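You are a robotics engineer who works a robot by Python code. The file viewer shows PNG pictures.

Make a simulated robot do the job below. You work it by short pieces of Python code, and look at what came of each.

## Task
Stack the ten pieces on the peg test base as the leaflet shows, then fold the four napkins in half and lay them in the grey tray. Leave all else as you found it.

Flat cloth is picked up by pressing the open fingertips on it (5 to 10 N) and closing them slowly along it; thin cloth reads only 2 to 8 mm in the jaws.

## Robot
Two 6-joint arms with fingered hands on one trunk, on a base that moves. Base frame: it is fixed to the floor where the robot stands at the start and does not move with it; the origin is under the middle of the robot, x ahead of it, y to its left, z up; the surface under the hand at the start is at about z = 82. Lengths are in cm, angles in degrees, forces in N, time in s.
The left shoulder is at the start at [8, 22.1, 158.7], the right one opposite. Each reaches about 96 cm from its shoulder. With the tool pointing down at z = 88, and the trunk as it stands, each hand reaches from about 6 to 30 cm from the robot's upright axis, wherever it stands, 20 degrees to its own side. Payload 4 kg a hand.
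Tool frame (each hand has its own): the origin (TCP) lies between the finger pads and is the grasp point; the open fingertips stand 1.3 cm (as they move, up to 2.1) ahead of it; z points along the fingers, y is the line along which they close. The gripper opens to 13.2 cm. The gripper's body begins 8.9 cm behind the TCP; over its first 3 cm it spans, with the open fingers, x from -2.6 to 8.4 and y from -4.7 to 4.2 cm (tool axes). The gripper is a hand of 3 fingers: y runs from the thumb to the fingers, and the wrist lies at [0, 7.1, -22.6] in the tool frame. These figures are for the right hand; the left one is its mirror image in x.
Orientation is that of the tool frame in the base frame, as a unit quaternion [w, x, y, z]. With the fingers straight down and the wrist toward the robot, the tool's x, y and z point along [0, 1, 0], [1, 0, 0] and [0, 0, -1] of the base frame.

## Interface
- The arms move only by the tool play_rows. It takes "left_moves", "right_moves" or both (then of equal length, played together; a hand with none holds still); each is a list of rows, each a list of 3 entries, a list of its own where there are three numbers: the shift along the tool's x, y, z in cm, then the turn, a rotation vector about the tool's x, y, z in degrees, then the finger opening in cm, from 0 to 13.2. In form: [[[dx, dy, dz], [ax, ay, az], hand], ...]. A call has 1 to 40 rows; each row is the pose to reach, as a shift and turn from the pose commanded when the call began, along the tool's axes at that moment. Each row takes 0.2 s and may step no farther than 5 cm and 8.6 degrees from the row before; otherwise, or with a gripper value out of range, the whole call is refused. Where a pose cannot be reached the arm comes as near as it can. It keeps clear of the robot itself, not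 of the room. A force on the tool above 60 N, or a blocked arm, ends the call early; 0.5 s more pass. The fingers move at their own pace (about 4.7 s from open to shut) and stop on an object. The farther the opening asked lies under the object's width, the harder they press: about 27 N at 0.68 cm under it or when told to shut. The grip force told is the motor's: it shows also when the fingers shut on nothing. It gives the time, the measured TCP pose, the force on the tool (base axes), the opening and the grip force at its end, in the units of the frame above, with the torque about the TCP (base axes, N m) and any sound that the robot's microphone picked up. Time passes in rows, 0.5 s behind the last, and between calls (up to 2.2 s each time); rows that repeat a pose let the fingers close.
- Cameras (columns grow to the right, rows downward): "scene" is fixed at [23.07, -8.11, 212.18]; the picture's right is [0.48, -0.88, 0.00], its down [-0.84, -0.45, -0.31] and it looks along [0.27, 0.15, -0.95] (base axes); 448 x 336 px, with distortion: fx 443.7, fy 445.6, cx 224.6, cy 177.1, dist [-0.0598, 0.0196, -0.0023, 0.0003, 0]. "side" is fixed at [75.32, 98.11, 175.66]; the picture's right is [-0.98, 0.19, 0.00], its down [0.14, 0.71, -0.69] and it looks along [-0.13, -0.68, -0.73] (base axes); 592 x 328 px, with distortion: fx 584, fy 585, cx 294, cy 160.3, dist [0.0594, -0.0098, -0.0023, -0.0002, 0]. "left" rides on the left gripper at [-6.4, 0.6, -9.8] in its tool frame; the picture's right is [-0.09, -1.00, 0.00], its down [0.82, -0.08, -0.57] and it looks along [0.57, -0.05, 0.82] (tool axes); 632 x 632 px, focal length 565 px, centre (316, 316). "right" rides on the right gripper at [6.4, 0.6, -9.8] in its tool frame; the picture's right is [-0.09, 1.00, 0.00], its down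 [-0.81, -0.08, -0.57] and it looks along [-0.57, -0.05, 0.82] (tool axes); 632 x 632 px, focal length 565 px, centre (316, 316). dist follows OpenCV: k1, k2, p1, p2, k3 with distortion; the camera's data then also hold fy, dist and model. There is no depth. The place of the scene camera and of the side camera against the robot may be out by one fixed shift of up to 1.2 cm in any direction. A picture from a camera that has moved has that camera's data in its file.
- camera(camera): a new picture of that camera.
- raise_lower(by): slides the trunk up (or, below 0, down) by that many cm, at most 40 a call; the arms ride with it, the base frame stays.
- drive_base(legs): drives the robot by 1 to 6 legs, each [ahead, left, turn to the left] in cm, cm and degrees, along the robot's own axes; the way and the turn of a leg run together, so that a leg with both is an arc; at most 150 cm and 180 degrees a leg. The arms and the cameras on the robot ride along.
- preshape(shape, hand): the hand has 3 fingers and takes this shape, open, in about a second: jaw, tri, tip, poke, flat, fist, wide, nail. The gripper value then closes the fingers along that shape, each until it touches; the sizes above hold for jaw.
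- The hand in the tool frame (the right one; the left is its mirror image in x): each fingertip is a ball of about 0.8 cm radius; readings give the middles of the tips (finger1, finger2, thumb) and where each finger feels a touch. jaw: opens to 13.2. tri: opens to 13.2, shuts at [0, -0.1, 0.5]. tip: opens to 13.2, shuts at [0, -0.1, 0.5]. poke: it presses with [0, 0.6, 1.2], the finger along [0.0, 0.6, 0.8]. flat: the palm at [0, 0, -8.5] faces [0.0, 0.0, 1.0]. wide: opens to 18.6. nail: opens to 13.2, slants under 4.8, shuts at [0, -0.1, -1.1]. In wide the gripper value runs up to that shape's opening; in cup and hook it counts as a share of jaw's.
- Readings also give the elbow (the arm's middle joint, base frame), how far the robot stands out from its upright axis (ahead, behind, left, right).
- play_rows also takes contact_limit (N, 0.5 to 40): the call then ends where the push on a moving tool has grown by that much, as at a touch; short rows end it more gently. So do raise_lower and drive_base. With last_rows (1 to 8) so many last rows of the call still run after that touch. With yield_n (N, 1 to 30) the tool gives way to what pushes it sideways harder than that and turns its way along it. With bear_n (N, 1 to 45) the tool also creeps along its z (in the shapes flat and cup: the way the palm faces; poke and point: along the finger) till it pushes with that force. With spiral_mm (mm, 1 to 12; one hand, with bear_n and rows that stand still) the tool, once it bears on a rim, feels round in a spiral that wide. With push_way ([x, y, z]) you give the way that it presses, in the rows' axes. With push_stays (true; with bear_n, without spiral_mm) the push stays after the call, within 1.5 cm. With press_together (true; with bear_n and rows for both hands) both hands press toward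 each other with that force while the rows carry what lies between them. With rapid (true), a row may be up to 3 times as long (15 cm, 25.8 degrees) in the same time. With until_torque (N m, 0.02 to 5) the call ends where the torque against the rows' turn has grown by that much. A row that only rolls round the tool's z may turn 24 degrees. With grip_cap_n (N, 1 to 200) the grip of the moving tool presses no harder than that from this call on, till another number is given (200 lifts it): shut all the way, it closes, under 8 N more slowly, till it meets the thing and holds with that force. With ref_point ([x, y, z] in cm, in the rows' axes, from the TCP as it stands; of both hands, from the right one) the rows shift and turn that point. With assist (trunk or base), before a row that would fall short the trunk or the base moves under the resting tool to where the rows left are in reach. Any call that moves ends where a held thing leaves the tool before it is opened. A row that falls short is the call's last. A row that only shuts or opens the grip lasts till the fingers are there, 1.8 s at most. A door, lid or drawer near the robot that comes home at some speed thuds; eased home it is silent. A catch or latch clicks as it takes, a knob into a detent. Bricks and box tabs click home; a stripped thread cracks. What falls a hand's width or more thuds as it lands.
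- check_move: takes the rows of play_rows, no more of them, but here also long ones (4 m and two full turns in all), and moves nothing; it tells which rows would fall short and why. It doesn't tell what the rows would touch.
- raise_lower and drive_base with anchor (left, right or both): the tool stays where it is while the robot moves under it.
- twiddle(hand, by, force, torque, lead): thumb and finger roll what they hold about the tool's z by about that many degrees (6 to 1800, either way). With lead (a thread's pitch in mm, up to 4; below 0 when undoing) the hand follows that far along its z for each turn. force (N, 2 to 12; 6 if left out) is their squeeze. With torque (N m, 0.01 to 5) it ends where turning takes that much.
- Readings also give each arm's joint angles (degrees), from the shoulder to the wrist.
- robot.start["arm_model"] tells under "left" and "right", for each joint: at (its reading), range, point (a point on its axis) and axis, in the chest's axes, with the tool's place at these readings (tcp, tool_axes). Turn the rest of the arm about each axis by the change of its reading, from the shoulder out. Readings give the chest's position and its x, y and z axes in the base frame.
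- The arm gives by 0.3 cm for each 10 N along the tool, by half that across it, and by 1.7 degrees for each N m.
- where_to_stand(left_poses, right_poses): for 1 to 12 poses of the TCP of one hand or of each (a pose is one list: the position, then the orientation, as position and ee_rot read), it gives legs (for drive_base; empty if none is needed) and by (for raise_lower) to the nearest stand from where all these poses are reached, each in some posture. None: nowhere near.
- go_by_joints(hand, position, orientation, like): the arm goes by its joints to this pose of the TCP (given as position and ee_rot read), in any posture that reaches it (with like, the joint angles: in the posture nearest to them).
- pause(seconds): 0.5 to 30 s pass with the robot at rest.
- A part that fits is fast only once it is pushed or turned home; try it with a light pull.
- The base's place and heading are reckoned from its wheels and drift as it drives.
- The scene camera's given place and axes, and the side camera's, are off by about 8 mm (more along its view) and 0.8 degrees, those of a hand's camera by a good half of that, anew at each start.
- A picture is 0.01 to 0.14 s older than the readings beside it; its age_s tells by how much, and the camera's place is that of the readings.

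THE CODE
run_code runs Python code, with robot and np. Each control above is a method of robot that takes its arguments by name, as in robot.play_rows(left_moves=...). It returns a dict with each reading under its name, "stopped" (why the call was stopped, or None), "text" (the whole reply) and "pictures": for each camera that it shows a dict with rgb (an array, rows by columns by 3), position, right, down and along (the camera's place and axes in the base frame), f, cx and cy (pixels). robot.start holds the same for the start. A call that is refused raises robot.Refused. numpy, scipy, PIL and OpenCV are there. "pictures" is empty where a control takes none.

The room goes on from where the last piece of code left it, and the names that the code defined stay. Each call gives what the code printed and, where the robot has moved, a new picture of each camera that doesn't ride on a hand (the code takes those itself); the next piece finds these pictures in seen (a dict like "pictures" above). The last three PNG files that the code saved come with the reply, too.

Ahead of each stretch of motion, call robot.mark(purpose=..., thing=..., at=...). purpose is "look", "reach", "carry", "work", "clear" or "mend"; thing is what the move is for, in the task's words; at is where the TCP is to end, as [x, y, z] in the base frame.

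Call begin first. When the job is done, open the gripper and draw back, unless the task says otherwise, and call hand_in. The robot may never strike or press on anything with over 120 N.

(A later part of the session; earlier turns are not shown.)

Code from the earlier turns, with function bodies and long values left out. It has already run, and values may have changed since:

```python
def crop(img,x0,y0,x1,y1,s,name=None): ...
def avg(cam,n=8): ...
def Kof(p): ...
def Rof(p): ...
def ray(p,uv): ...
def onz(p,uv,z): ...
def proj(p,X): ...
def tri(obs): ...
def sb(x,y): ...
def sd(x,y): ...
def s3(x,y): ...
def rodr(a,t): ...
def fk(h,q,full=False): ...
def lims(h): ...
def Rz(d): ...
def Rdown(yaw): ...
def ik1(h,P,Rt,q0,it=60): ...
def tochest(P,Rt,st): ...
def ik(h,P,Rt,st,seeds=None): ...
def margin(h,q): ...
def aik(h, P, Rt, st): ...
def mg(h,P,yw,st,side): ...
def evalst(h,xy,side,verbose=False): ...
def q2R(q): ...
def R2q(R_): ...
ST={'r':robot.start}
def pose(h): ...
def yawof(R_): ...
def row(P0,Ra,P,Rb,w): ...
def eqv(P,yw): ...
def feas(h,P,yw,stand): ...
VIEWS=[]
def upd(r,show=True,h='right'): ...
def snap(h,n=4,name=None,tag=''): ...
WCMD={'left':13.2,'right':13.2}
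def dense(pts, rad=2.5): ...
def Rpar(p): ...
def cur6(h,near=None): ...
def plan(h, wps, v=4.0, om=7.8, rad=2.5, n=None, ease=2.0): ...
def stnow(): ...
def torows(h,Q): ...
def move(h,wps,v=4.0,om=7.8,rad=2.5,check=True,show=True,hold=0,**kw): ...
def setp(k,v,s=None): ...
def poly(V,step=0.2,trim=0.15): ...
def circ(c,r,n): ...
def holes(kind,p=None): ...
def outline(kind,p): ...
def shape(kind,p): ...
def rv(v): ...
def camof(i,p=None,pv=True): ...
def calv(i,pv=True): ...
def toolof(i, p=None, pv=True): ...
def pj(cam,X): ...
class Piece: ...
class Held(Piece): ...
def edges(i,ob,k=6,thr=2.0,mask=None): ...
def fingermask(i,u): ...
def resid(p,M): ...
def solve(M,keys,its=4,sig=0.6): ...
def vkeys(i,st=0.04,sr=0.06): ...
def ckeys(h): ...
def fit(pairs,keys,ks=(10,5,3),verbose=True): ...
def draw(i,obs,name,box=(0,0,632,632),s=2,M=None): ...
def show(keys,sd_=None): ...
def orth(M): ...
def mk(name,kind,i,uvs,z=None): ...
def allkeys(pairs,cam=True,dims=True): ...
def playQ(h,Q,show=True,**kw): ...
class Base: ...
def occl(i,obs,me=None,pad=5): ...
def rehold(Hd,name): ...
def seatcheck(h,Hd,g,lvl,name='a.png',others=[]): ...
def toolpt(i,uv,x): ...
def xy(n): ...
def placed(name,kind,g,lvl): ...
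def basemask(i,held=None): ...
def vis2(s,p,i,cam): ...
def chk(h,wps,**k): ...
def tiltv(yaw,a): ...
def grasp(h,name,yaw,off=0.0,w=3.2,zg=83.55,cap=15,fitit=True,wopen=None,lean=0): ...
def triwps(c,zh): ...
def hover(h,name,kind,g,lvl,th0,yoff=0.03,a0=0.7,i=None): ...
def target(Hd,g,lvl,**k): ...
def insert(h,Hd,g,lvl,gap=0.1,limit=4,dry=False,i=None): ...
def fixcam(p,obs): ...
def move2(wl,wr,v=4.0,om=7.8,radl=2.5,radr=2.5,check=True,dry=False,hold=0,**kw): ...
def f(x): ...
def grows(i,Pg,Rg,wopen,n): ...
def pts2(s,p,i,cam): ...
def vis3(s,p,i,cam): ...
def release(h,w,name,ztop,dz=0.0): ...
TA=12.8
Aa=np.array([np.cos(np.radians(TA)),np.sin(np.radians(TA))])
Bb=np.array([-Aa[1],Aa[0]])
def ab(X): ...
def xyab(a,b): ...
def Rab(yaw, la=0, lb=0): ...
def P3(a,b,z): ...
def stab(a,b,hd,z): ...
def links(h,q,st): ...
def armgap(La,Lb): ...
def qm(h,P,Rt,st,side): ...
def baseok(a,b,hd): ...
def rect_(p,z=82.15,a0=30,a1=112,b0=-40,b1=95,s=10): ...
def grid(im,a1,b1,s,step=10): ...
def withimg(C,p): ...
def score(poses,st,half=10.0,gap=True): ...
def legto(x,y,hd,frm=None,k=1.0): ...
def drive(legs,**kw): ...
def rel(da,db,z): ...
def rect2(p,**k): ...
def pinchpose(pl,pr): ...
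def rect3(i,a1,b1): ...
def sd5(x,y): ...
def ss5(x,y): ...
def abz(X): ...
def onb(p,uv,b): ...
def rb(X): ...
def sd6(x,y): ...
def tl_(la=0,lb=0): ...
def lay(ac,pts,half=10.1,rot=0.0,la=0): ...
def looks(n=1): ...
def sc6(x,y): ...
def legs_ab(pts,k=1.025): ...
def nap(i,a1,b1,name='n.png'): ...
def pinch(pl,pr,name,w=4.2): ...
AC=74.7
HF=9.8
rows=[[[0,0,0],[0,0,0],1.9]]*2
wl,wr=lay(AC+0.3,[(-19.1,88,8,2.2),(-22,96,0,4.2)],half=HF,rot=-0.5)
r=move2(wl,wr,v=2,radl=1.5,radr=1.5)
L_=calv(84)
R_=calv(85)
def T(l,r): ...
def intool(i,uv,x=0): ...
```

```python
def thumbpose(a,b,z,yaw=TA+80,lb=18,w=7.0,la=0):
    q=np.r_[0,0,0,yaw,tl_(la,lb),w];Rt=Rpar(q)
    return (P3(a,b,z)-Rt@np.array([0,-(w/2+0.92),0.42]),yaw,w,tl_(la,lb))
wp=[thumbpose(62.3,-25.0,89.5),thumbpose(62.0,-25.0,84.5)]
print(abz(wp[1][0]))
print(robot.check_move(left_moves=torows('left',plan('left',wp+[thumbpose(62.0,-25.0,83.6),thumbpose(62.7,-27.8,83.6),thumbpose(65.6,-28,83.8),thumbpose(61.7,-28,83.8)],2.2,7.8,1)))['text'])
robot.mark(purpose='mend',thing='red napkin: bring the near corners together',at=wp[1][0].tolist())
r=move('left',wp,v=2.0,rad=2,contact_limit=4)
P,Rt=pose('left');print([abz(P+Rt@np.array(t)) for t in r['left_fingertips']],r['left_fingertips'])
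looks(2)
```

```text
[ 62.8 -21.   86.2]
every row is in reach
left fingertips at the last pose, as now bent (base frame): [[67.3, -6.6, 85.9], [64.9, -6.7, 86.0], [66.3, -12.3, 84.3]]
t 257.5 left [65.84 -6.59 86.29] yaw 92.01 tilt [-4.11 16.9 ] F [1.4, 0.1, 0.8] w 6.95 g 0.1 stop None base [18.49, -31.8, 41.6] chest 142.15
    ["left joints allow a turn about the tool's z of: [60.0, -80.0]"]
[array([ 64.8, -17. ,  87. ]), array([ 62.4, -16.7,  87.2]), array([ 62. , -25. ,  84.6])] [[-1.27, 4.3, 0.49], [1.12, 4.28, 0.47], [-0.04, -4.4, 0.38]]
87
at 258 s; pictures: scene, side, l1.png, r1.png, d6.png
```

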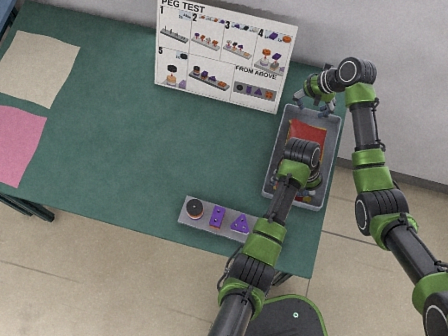

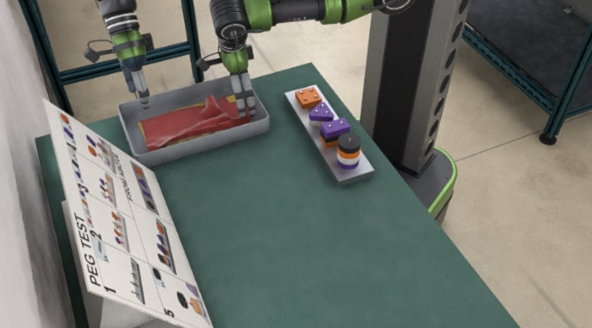

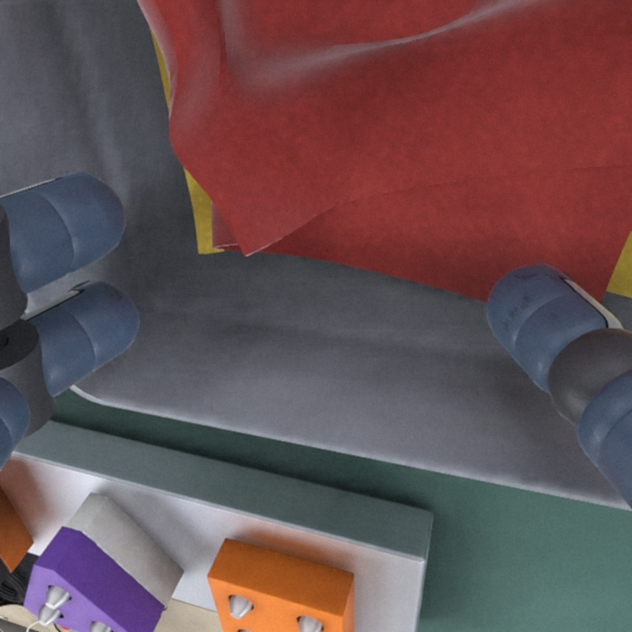

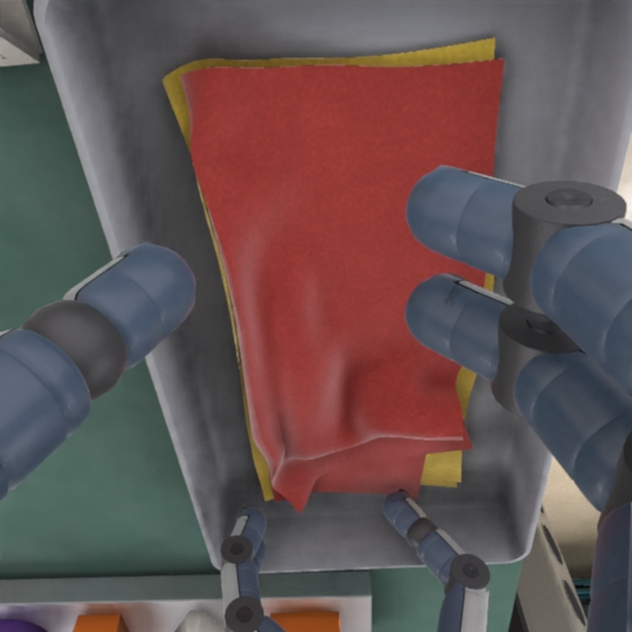

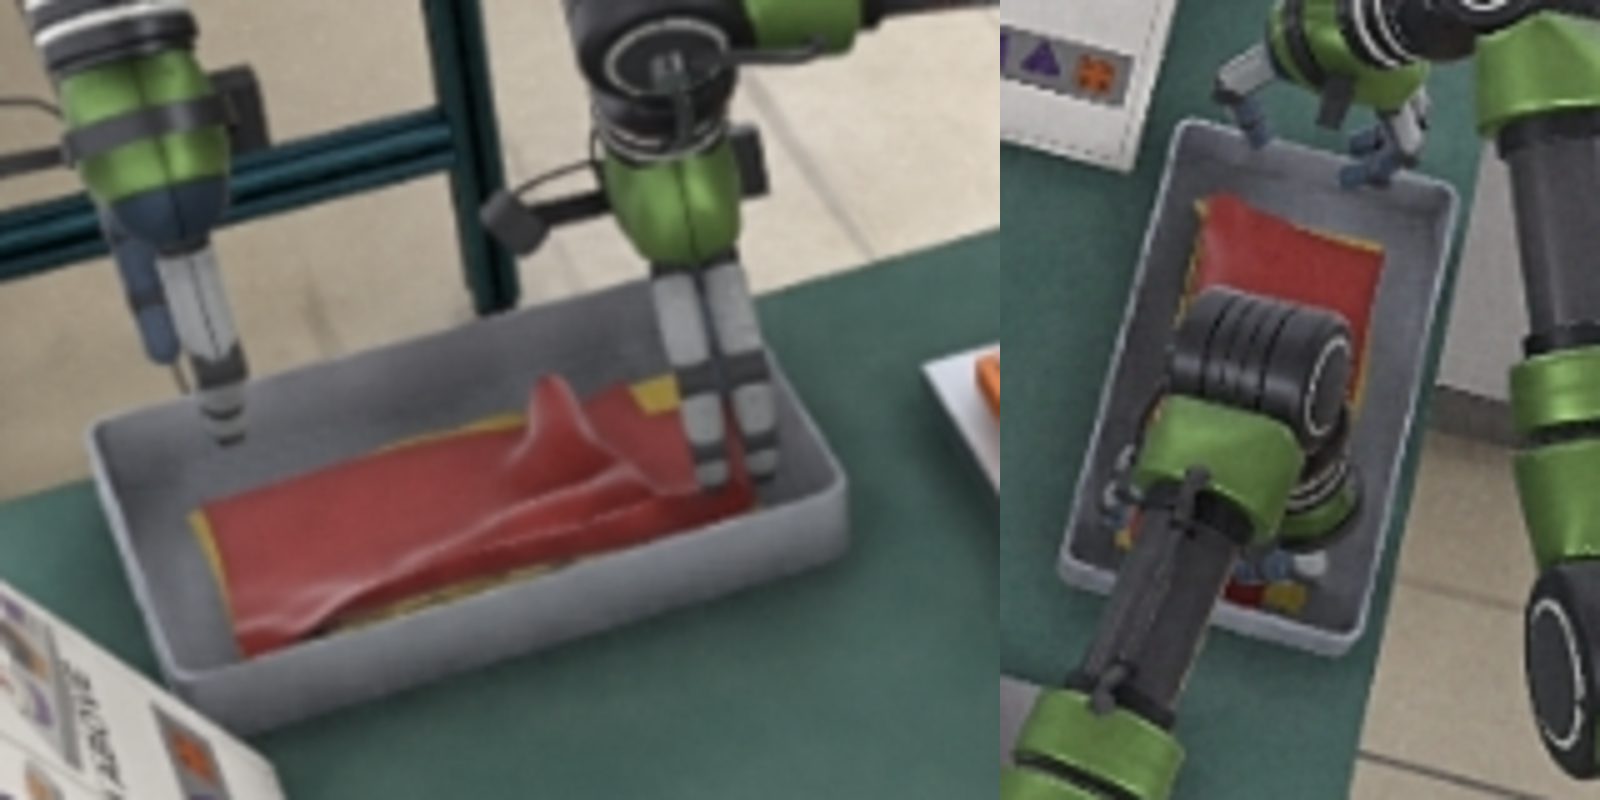

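```python
def tipab(h='left',k=2):
    P,Rt=pose(h);return np.round(np.r_[ab((P+Rt@np.array(ST['r'][h+'_fingertips'][k]))[:2]),(P+Rt@np.array(ST['r'][h+'_fingertips'][k]))[2]],2)
def wrows(h,ds,w):
    P,Rt=pose(h);return [[(Rt.T@np.r_[d[0]*Aa+d[1]*Bb,d[2]]).tolist(),[0,0,0],w] for d in ds]
P,Rt=pose('left');pw=(Rt.T@np.array([0,0,-1.])).tolist()
r=robot.play_rows(left_moves=wrows('left',[(0,0,-0.3),(0,0,-0.6)]+[(0,0,-0.6)]*4,7.0),bear_n=1.8,push_way=pw);upd(r,True,'left');print(tipab(),r['left_fingertips'])
```

```text
t 259.2 left [65.9  -6.57 85.75] yaw 92.01 tilt [-4.11 16.9 ] F [0.9, 0.6, 0.6] w 6.95 g 0.0 stop None base [18.49, -31.8, 41.6] chest 142.15
    ['left_mean force: [0.84, -0.05, 0.34]', 'right_mean force: [0.82, 0.47, -0.03]', "left joints allow a turn about the tool's z of: [60.0, -80.0]"]
[ 62.06 -25.02  84.08] [[-1.27, 4.3, 0.49], [1.12, 4.28, 0.47], [-0.04, -4.4, 0.38]]
at 259 s; pictures: scene, side
```

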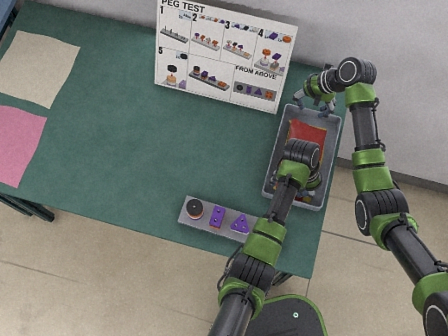

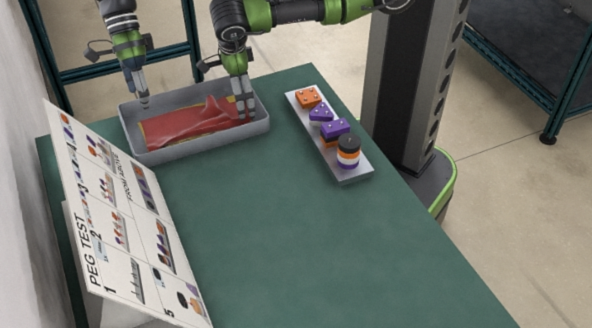

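```python
r=robot.play_rows(left_moves=wrows('left',[(0,0,0)]*7,7.0),bear_n=2.5,push_way=pw);upd(r,True,'left');print(tipab(),r['left_fingertips'],[ (k,r[k]) for k in r if 'touch' in k])
```

```text
t 260.9 left [65.89 -6.59 85.32] yaw 92.01 tilt [-4.11 16.9 ] F [0.9, -0.3, 1.7] w 6.95 g 0.1 stop None base [18.49, -31.8, 41.6] chest 142.15
    ['left_mean force: [0.94, -0.01, 0.75]', 'right_mean force: [0.85, 0.43, -0.05]', "left joints allow a turn about the tool's z of: [60.0, -80.0]"]
[ 62.04 -25.04  83.65] [[-1.27, 4.3, 0.49], [1.12, 4.28, 0.47], [-0.04, -4.4, 0.38]] []
at 261 s; pictures: scene, side
```

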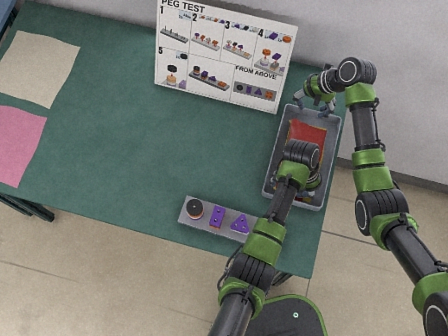

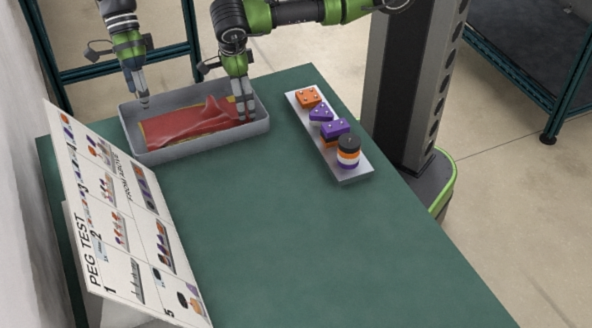

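```python
P,Rt=pose('left');pw=(Rt.T@np.array([0,0,-1.])).tolist()
r=robot.play_rows(left_moves=wrows('left',[(0.35*f,-1.4*f,0) for f in (0.12,0.34,0.56,0.78,1)],7.0),bear_n=2.2,push_way=pw);upd(r,True,'left');print(tipab(),r['left_fingertips'])
looks(2)
```

```text
t 262.3 left [66.49 -7.85 85.26] yaw 92.02 tilt [-4.11 16.79] F [0.4, 1.0, 2.5] w 6.88 g 0.1 stop None base [18.49, -31.8, 41.6] chest 142.15
    ["left joints allow a turn about the tool's z of: [50.0, -70.0]"]
[ 62.35 -26.32  83.59] [[-1.27, 4.3, 0.49], [1.12, 4.28, 0.47], [-0.03, -4.32, 0.41]]
89
at 262 s; pictures: scene, side, l1.png, r1.png, d6.png
```

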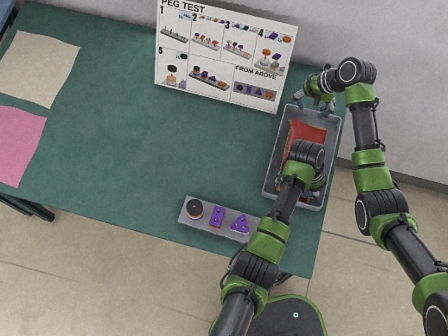

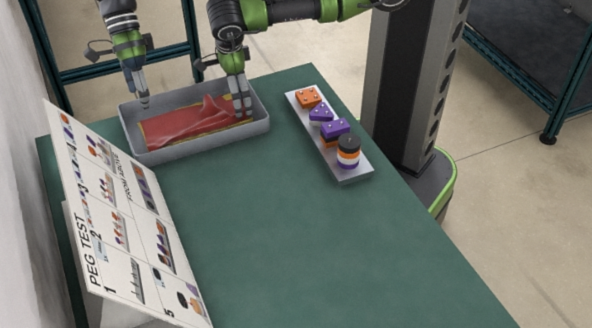

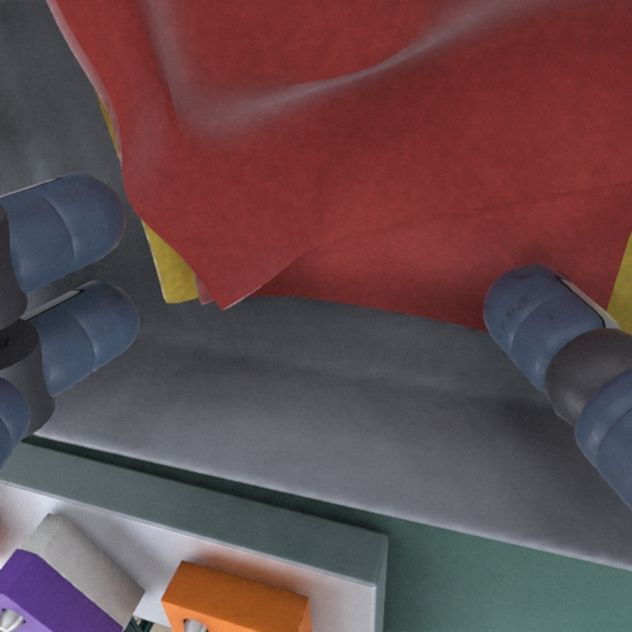

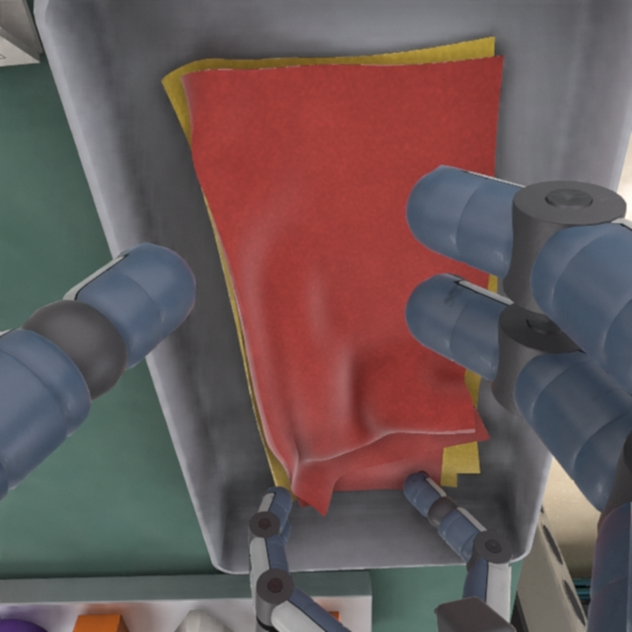

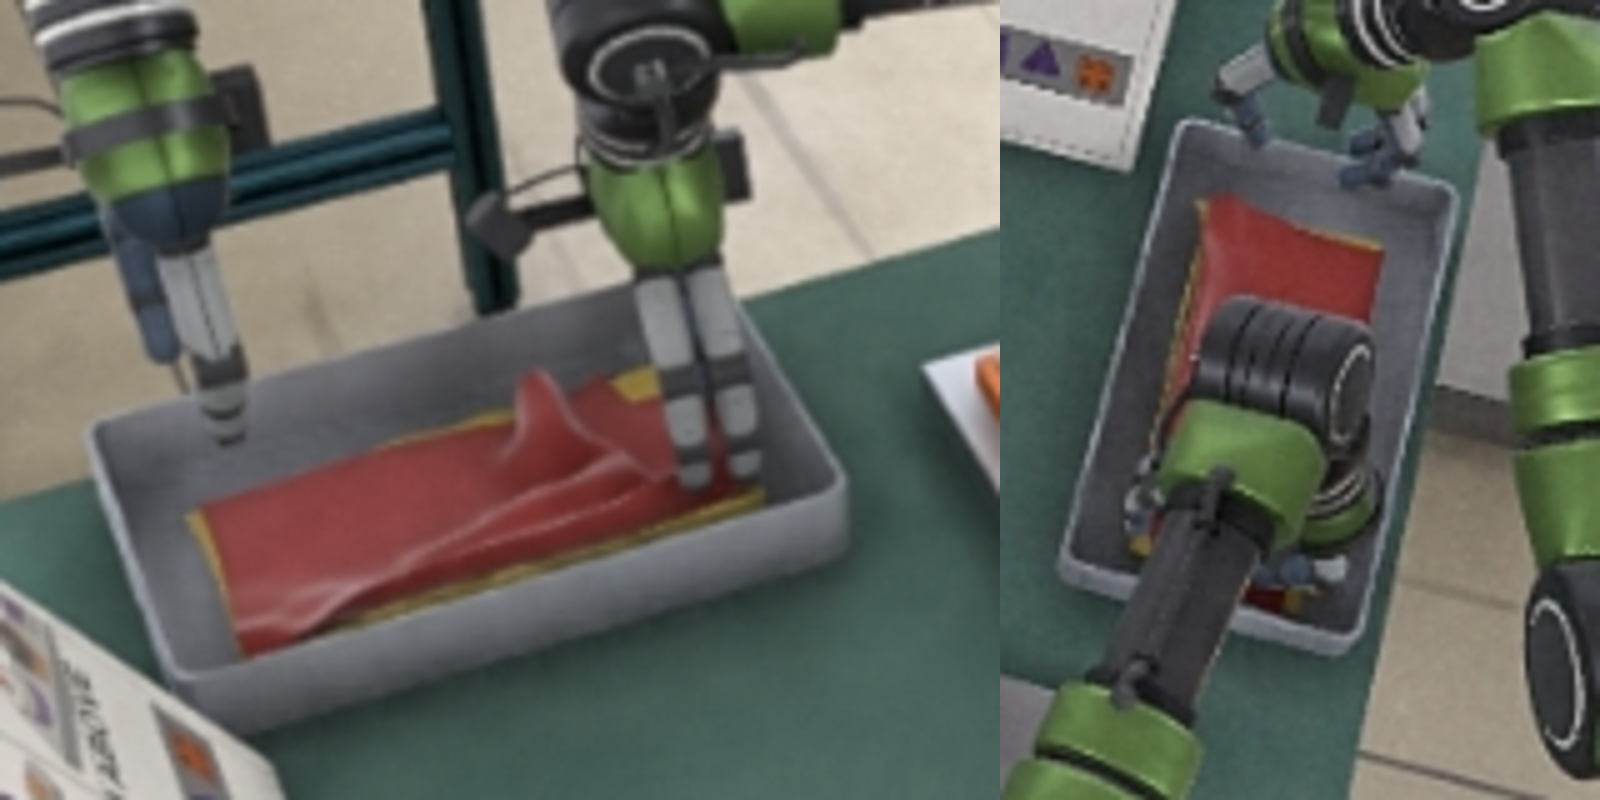

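```python
P,Rt=pose('left');pw=(Rt.T@np.array([0,0,-1.])).tolist()
r=robot.play_rows(left_moves=wrows('left',[(-0.55*f,1.4*f,0) for f in (0.12,0.34,0.56,0.78,1)],7.0),bear_n=2.2,push_way=pw);upd(r,True,'left');print(tipab(),r['left_fingertips'])
looks(2)
```

```text
t 263.8 left [65.72 -6.67 85.29] yaw 92.05 tilt [-3.89 17.01] F [2.0, -1.1, 2.3] w 6.98 g 0.2 stop None base [18.49, -31.81, 41.6] chest 142.14
    ["left joints allow a turn about the tool's z of: [60.0, -80.0]"]
[ 61.85 -25.14  83.54] [[-1.27, 4.3, 0.49], [1.12, 4.28, 0.47], [-0.04, -4.48, 0.43]]
91
at 264 s; pictures: scene, side, l1.png, r1.png, d6.png
```

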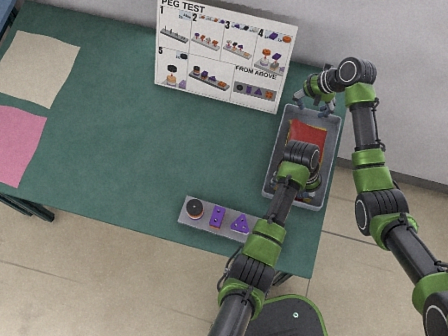

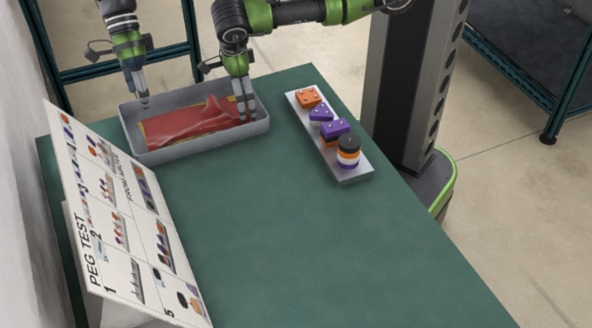

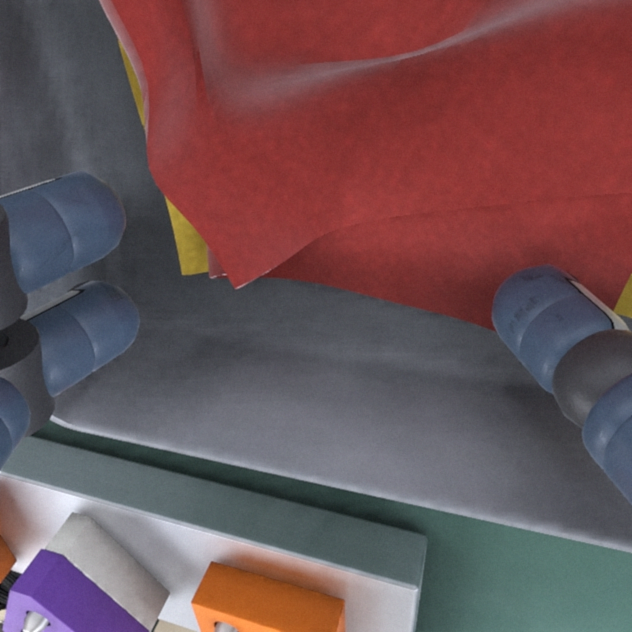

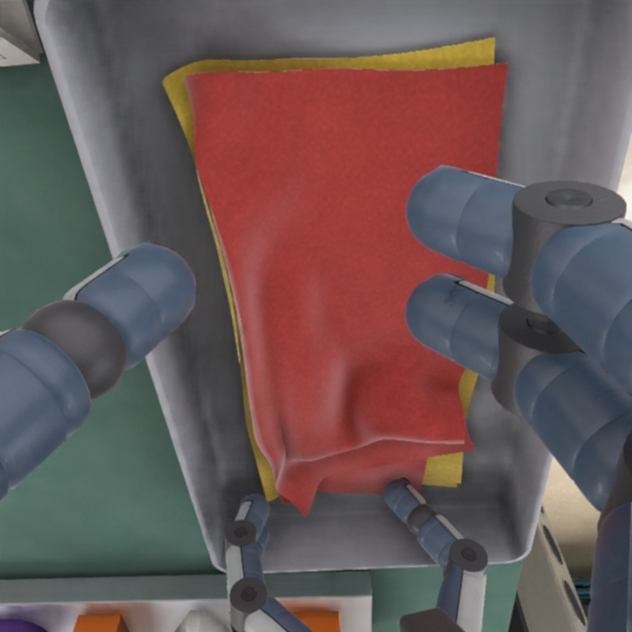

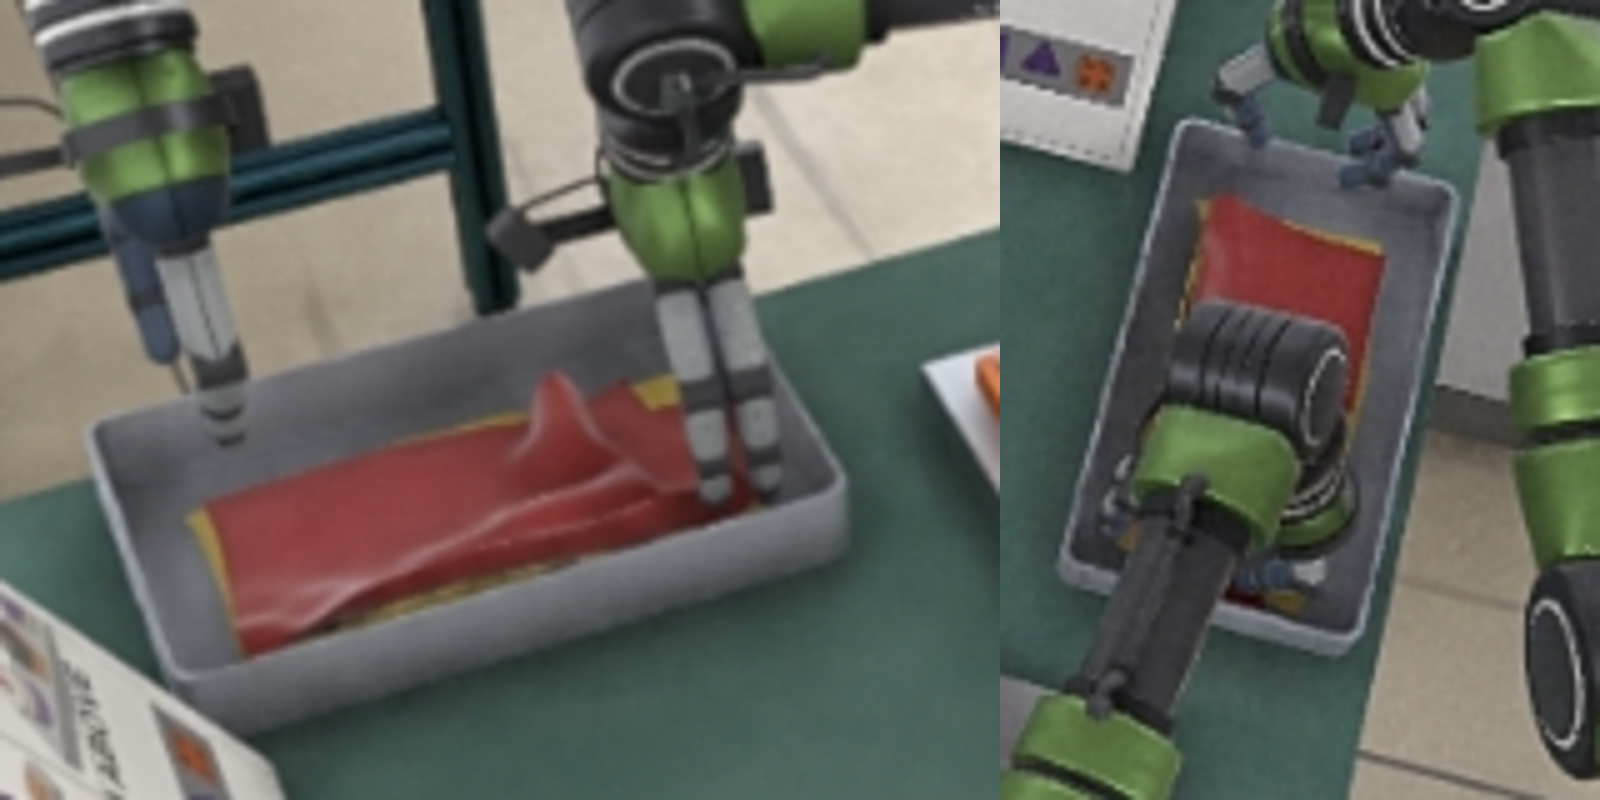

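```python
t0=tipab()
wl=[thumbpose(t0[0],t0[1],85.6,lb=17),thumbpose(65.2,-27.0,85.6,lb=16),thumbpose(65.3,-27.0,84.1,lb=16)]
wr=[(P3(82.5,-23.6,89),TA-90,4.2),(P3(82.5,-23.6,84.7),TA-90,4.2)]
print(move2(wl,wr,v=1.6,radl=0.8,radr=2,dry=True))
r=move2(wl,wr,v=1.6,radl=0.8,radr=2,contact_limit=5)
print(tipab())
r=robot.play_rows(right_moves=[[[0,0,0],[0,0,0],4.2]]*5,bear_n=6,push_stays=True);upd(r,True,'right')
looks(2)
```

```text
(10, 'every row is in reach\nleft fingertips at the last pose, as now bent (base frame): [[70.5, -3.3, 86.3], [68.1, -3.4, 86.4], [69.6, -11.8, 84.1]]\nright fingertips at the last pose, as now bent (base frame): [[87.5, -7.3, 84.2], [85.2, -7.8, 84.1], [85.0, -1.8, 84.3]]')
t 269.2 left [69.44 -7.66 85.6 ] yaw 92.72 tilt [-3.6  15.67] F [1.4, 0.4, 0.0] w 6.91 g 0.0 stop None base [18.49, -31.8, 41.6] chest 142.15
    ["left joints allow a turn about the tool's z of: [20.0, -70.0]", "right joints allow a turn about the tool's z of: [50.0, -40.0]"]
t 269.2 right [85.73 -4.7  84.63] yaw -77.26 tilt [-0.13  0.1 ] F [0.9, 0.2, 0.5] w 4.21 g 0.1 stop None base [18.49, -31.8, 41.6] chest 142.15
    ["left joints allow a turn about the tool's z of: [20.0, -70.0]", "right joints allow a turn about the tool's z of: [50.0, -40.0]"]
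[ 65.26 -26.95  83.95]
t 270.3 right [85.7  -4.72 84.03] yaw -77.26 tilt [0.1  0.13] F [1.2, -0.3, 4.6] w 4.25 g 0.1 stop None base [18.49, -31.81, 41.6] chest 142.16
    ['left_mean force: [1.46, 0.26, -0.13]', 'right_mean force: [0.66, 0.06, 1.66]', 'right_still pressing with: 6', "right joints allow a turn about the tool's z of: [40.0, -40.0]"]
93
at 270 s; pictures: scene, side, l1.png, r1.png, d6.png
```

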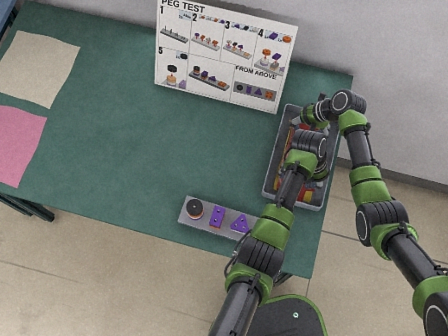

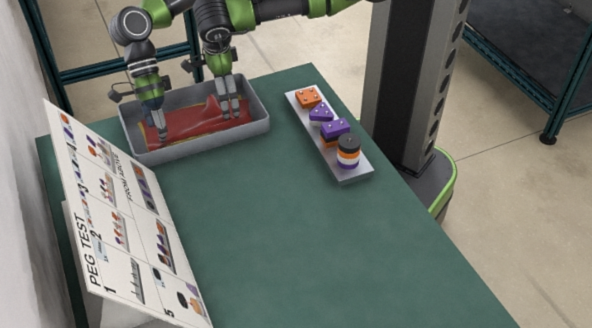

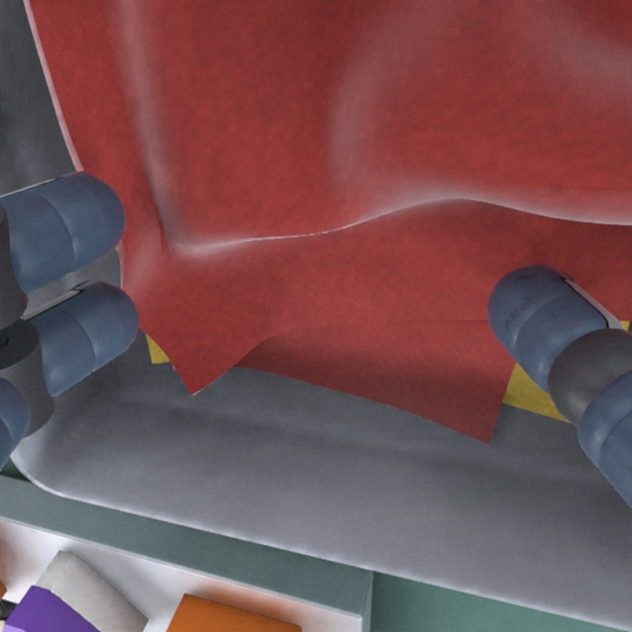

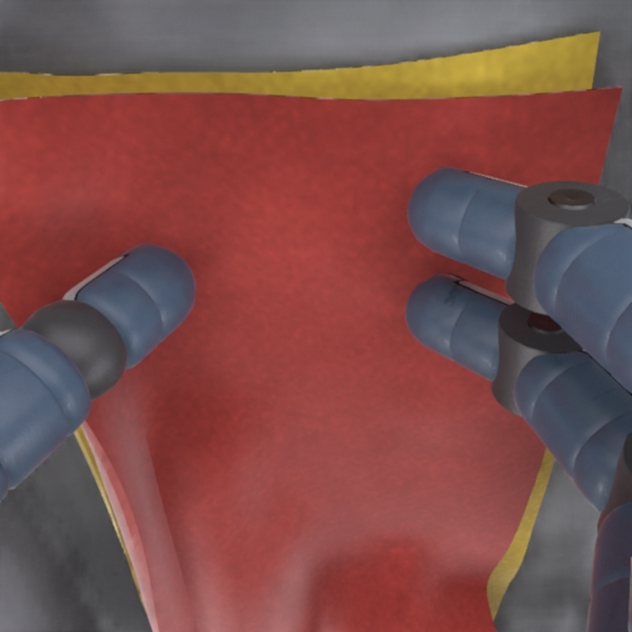

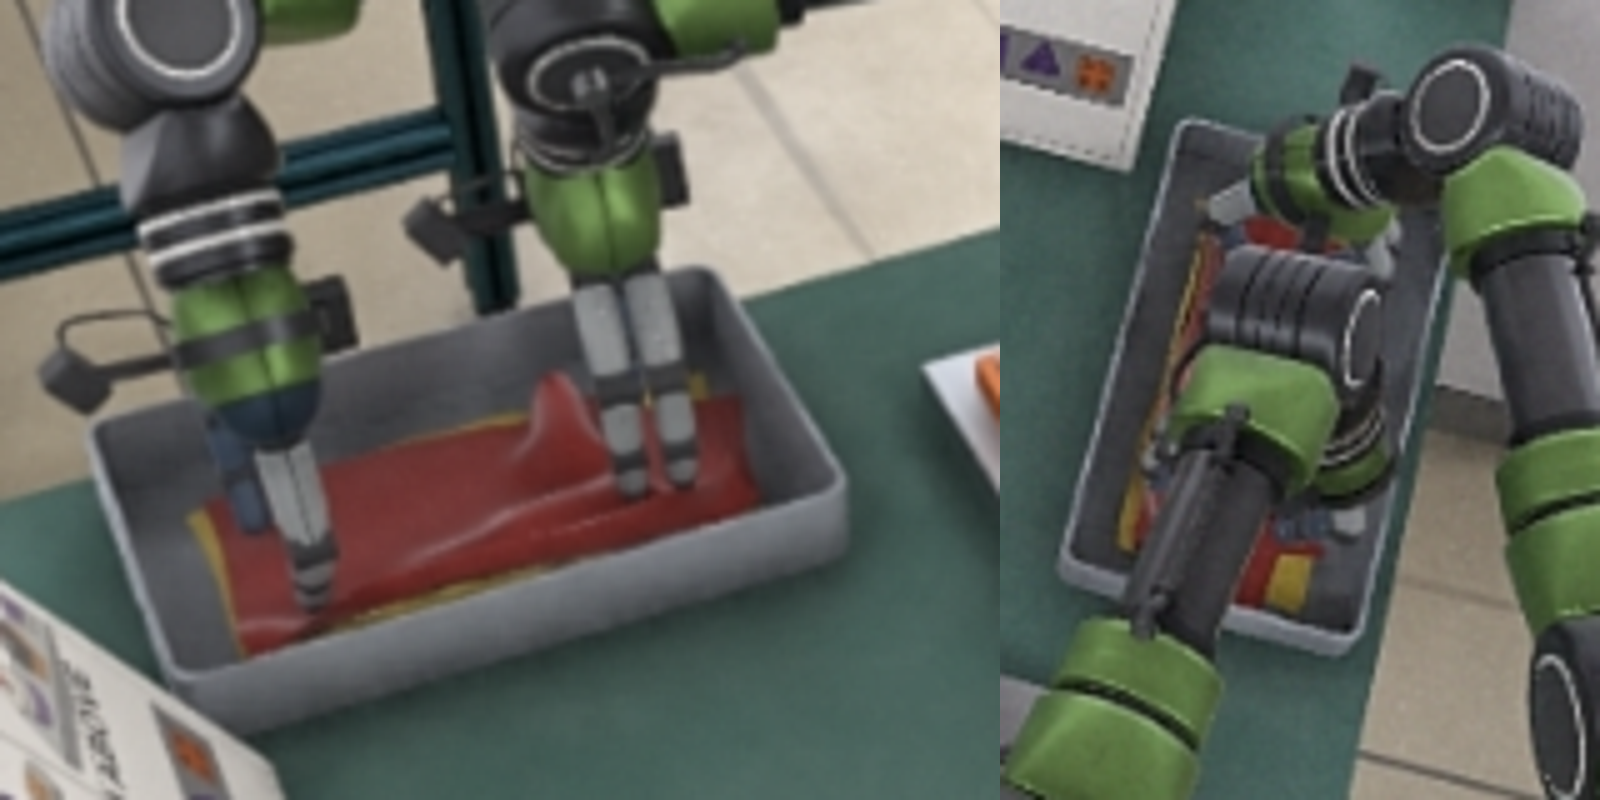

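```python
P,Rt=pose('left');pw=(Rt.T@np.array([0,0,-1.])).tolist()
r=robot.play_rows(left_moves=wrows('left',[(0,0,0)]*5+[(-2.0*f,0.9*f,0) for f in (0.08,0.25,0.44,0.63,0.82,1)],7.0),bear_n=2.2,push_way=pw);upd(r,True,'left');upd(r,True,'right');print(tipab(),r['left_fingertips'])
looks(2)
```

```text
t 273.2 left [67.33 -7.29 85.24] yaw 92.74 tilt [-3.49 15.45] F [2.5, -0.5, 2.3] w 7.02 g 0.1 stop None base [18.49, -31.8, 41.6] chest 142.15
    ['right_still pressing with: 6', "left joints allow a turn about the tool's z of: [40.0, -80.0]"]
t 273.2 right [85.7  -4.75 84.02] yaw -77.26 tilt [0.11 0.01] F [-0.4, -0.4, 5.3] w 4.25 g 0.1 stop None base [18.49, -31.8, 41.6] chest 142.15
    ['right_still pressing with: 6', "left joints allow a turn about the tool's z of: [40.0, -80.0]"]
[ 63.37 -26.03  83.5 ] [[-1.27, 4.3, 0.49], [1.12, 4.28, 0.47], [-0.06, -4.38, 0.56]]
95
at 273 s; pictures: scene, side, l1.png, r1.png, d6.png
```

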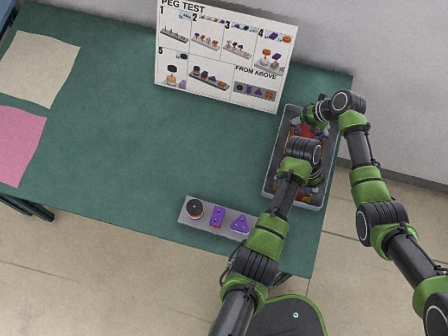

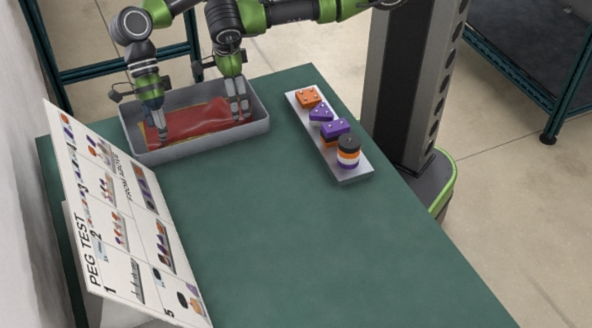

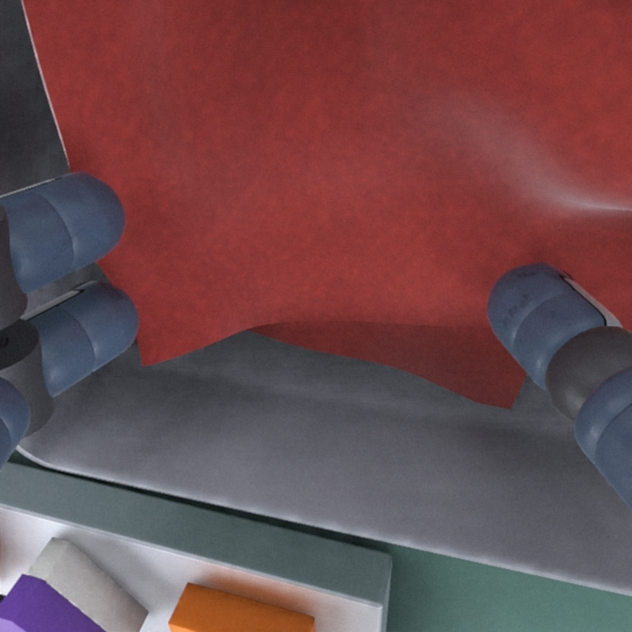

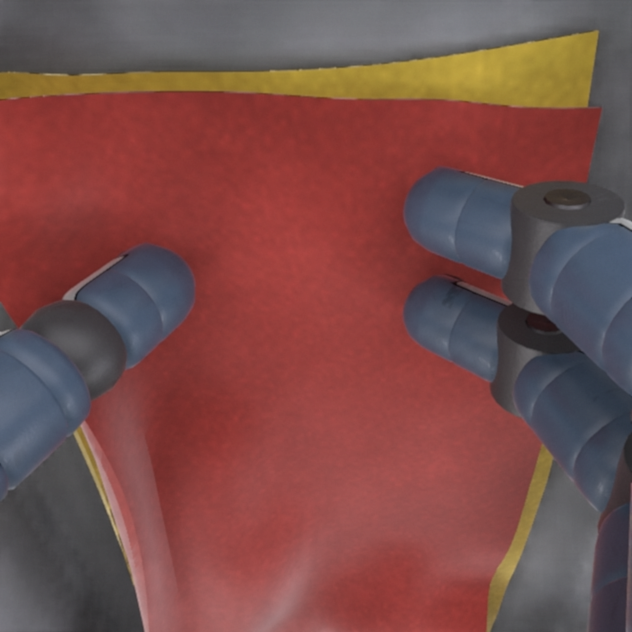

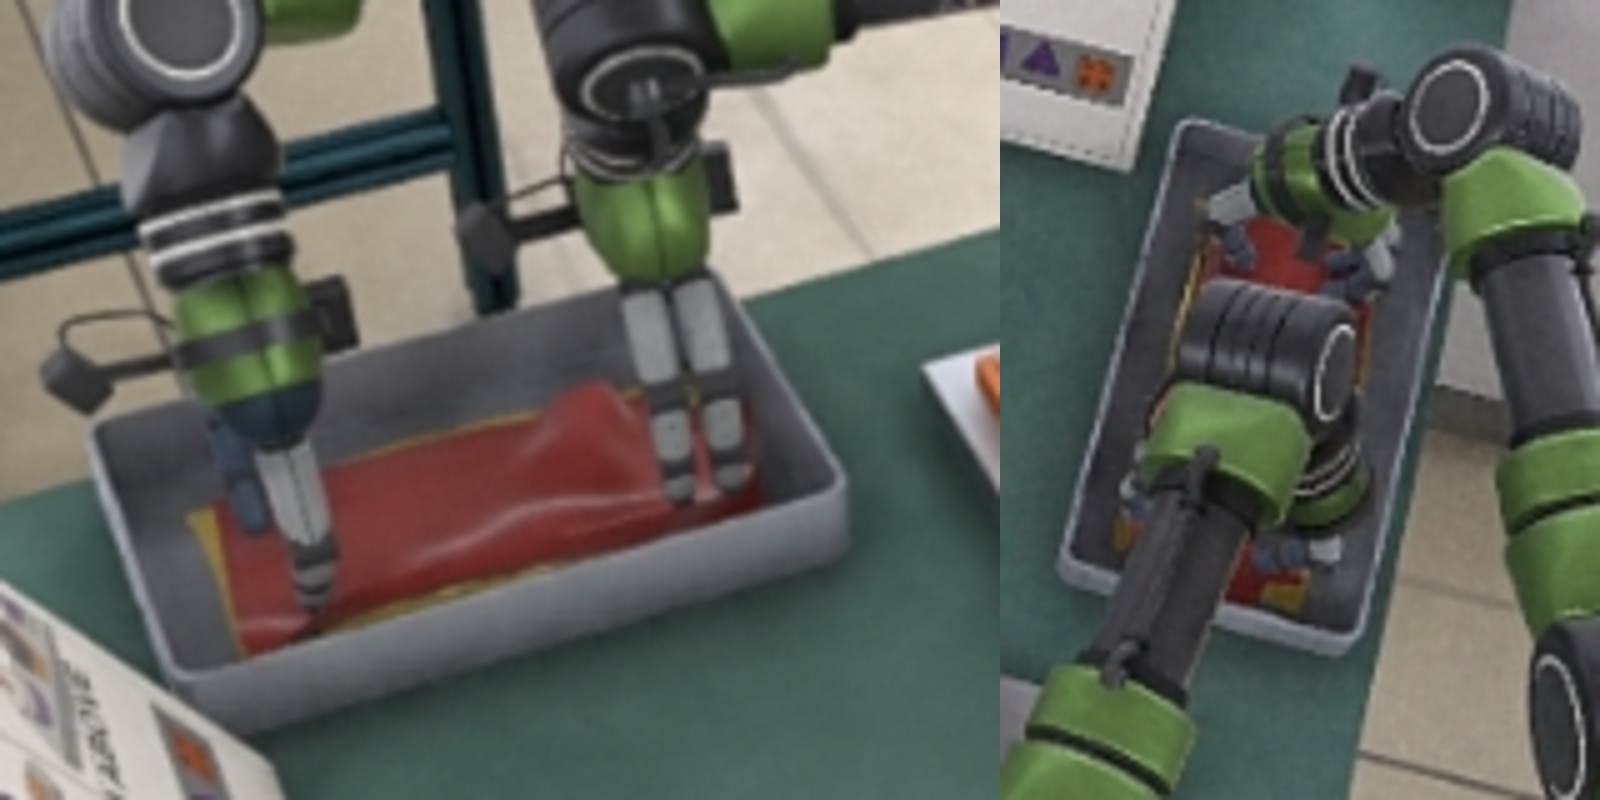

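```python
L_=calv(94)
print([abz(onz(L_,uv,82.8)) for uv in [(513,407),(490,325),(360,323),(260,326)]])
P,Rt=pose('left');pw=(Rt.T@np.array([0,0,-1.])).tolist()
r=robot.play_rows(left_moves=wrows('left',[(-1.15*f,0.5*f,0) for f in (0.15,0.42,0.72,1)],7.0),bear_n=2.2,push_way=pw);upd(r,True,'left');upd(r,True,'right');print(tipab(),r['left_fingertips'])
robot.mark(purpose='clear',thing='red napkin in the grey tray',at=P3(84.5,-22,96).tolist())
t0=tipab();pl=abz(pose('left')[0])
wl=[thumbpose(t0[0],t0[1],87,lb=15),(P3(64.5,-22,96),TA+90,4.2)]
wr=[(P3(82.5,-23.6,87.5),TA-90,4.2),(P3(84.5,-22,96),TA-90,4.2)]
r=move2(wl,wr,v=2.2,radl=1.5,radr=1.5)
looks(2)
```

```text
[array([ 59.7, -26.1,  82.8]), array([ 62.1, -25.4,  82.8]), array([ 61.8, -22.4,  82.8]), array([ 61.3, -19.7,  82.8])]
t 274.6 left [66.06 -7.01 85.22] yaw 92.86 tilt [-3.5  15.45] F [3.4, -0.7, 2.2] w 6.98 g 0.1 stop None base [18.49, -31.8, 41.6] chest 142.15
    ['right_still pressing with: 6', "left joints allow a turn about the tool's z of: [50.0, -80.0]"]
t 274.6 right [85.71 -4.72 84.01] yaw -77.26 tilt [0. 0.] F [-0.9, -0.3, 5.6] w 4.25 g 0.1 stop None base [18.49, -31.8, 41.6] chest 142.15
    ['right_still pressing with: 6', "left joints allow a turn about the tool's z of: [50.0, -80.0]"]
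[ 62.12 -25.68  83.65] [[-1.27, 4.3, 0.49], [1.12, 4.28, 0.47], [-0.01, -4.54, 0.35]]
t 276.9 left [67.85 -7.17 95.88] yaw 102.40 tilt [-0.48  0.18] F [0.5, 0.0, -1.0] w 4.18 g 0.1 stop None base [18.49, -31.8, 41.6] chest 142.15
    ["left joints allow a turn about the tool's z of: [20.0, -70.0]", "right joints allow a turn about the tool's z of: [50.0, -70.0]"]
t 276.9 right [87.25 -2.77 95.72] yaw -77.26 tilt [-0.13  0.1 ] F [0.4, 0.1, -0.4] w 4.18 g 0.1 stop None base [18.49, -31.8, 41.6] chest 142.15
    ["left joints allow a turn about the tool's z of: [20.0, -70.0]", "right joints allow a turn about the tool's z of: [50.0, -70.0]"]
97
at 277 s; pictures: scene, side, l1.png, r1.png, d6.png
```

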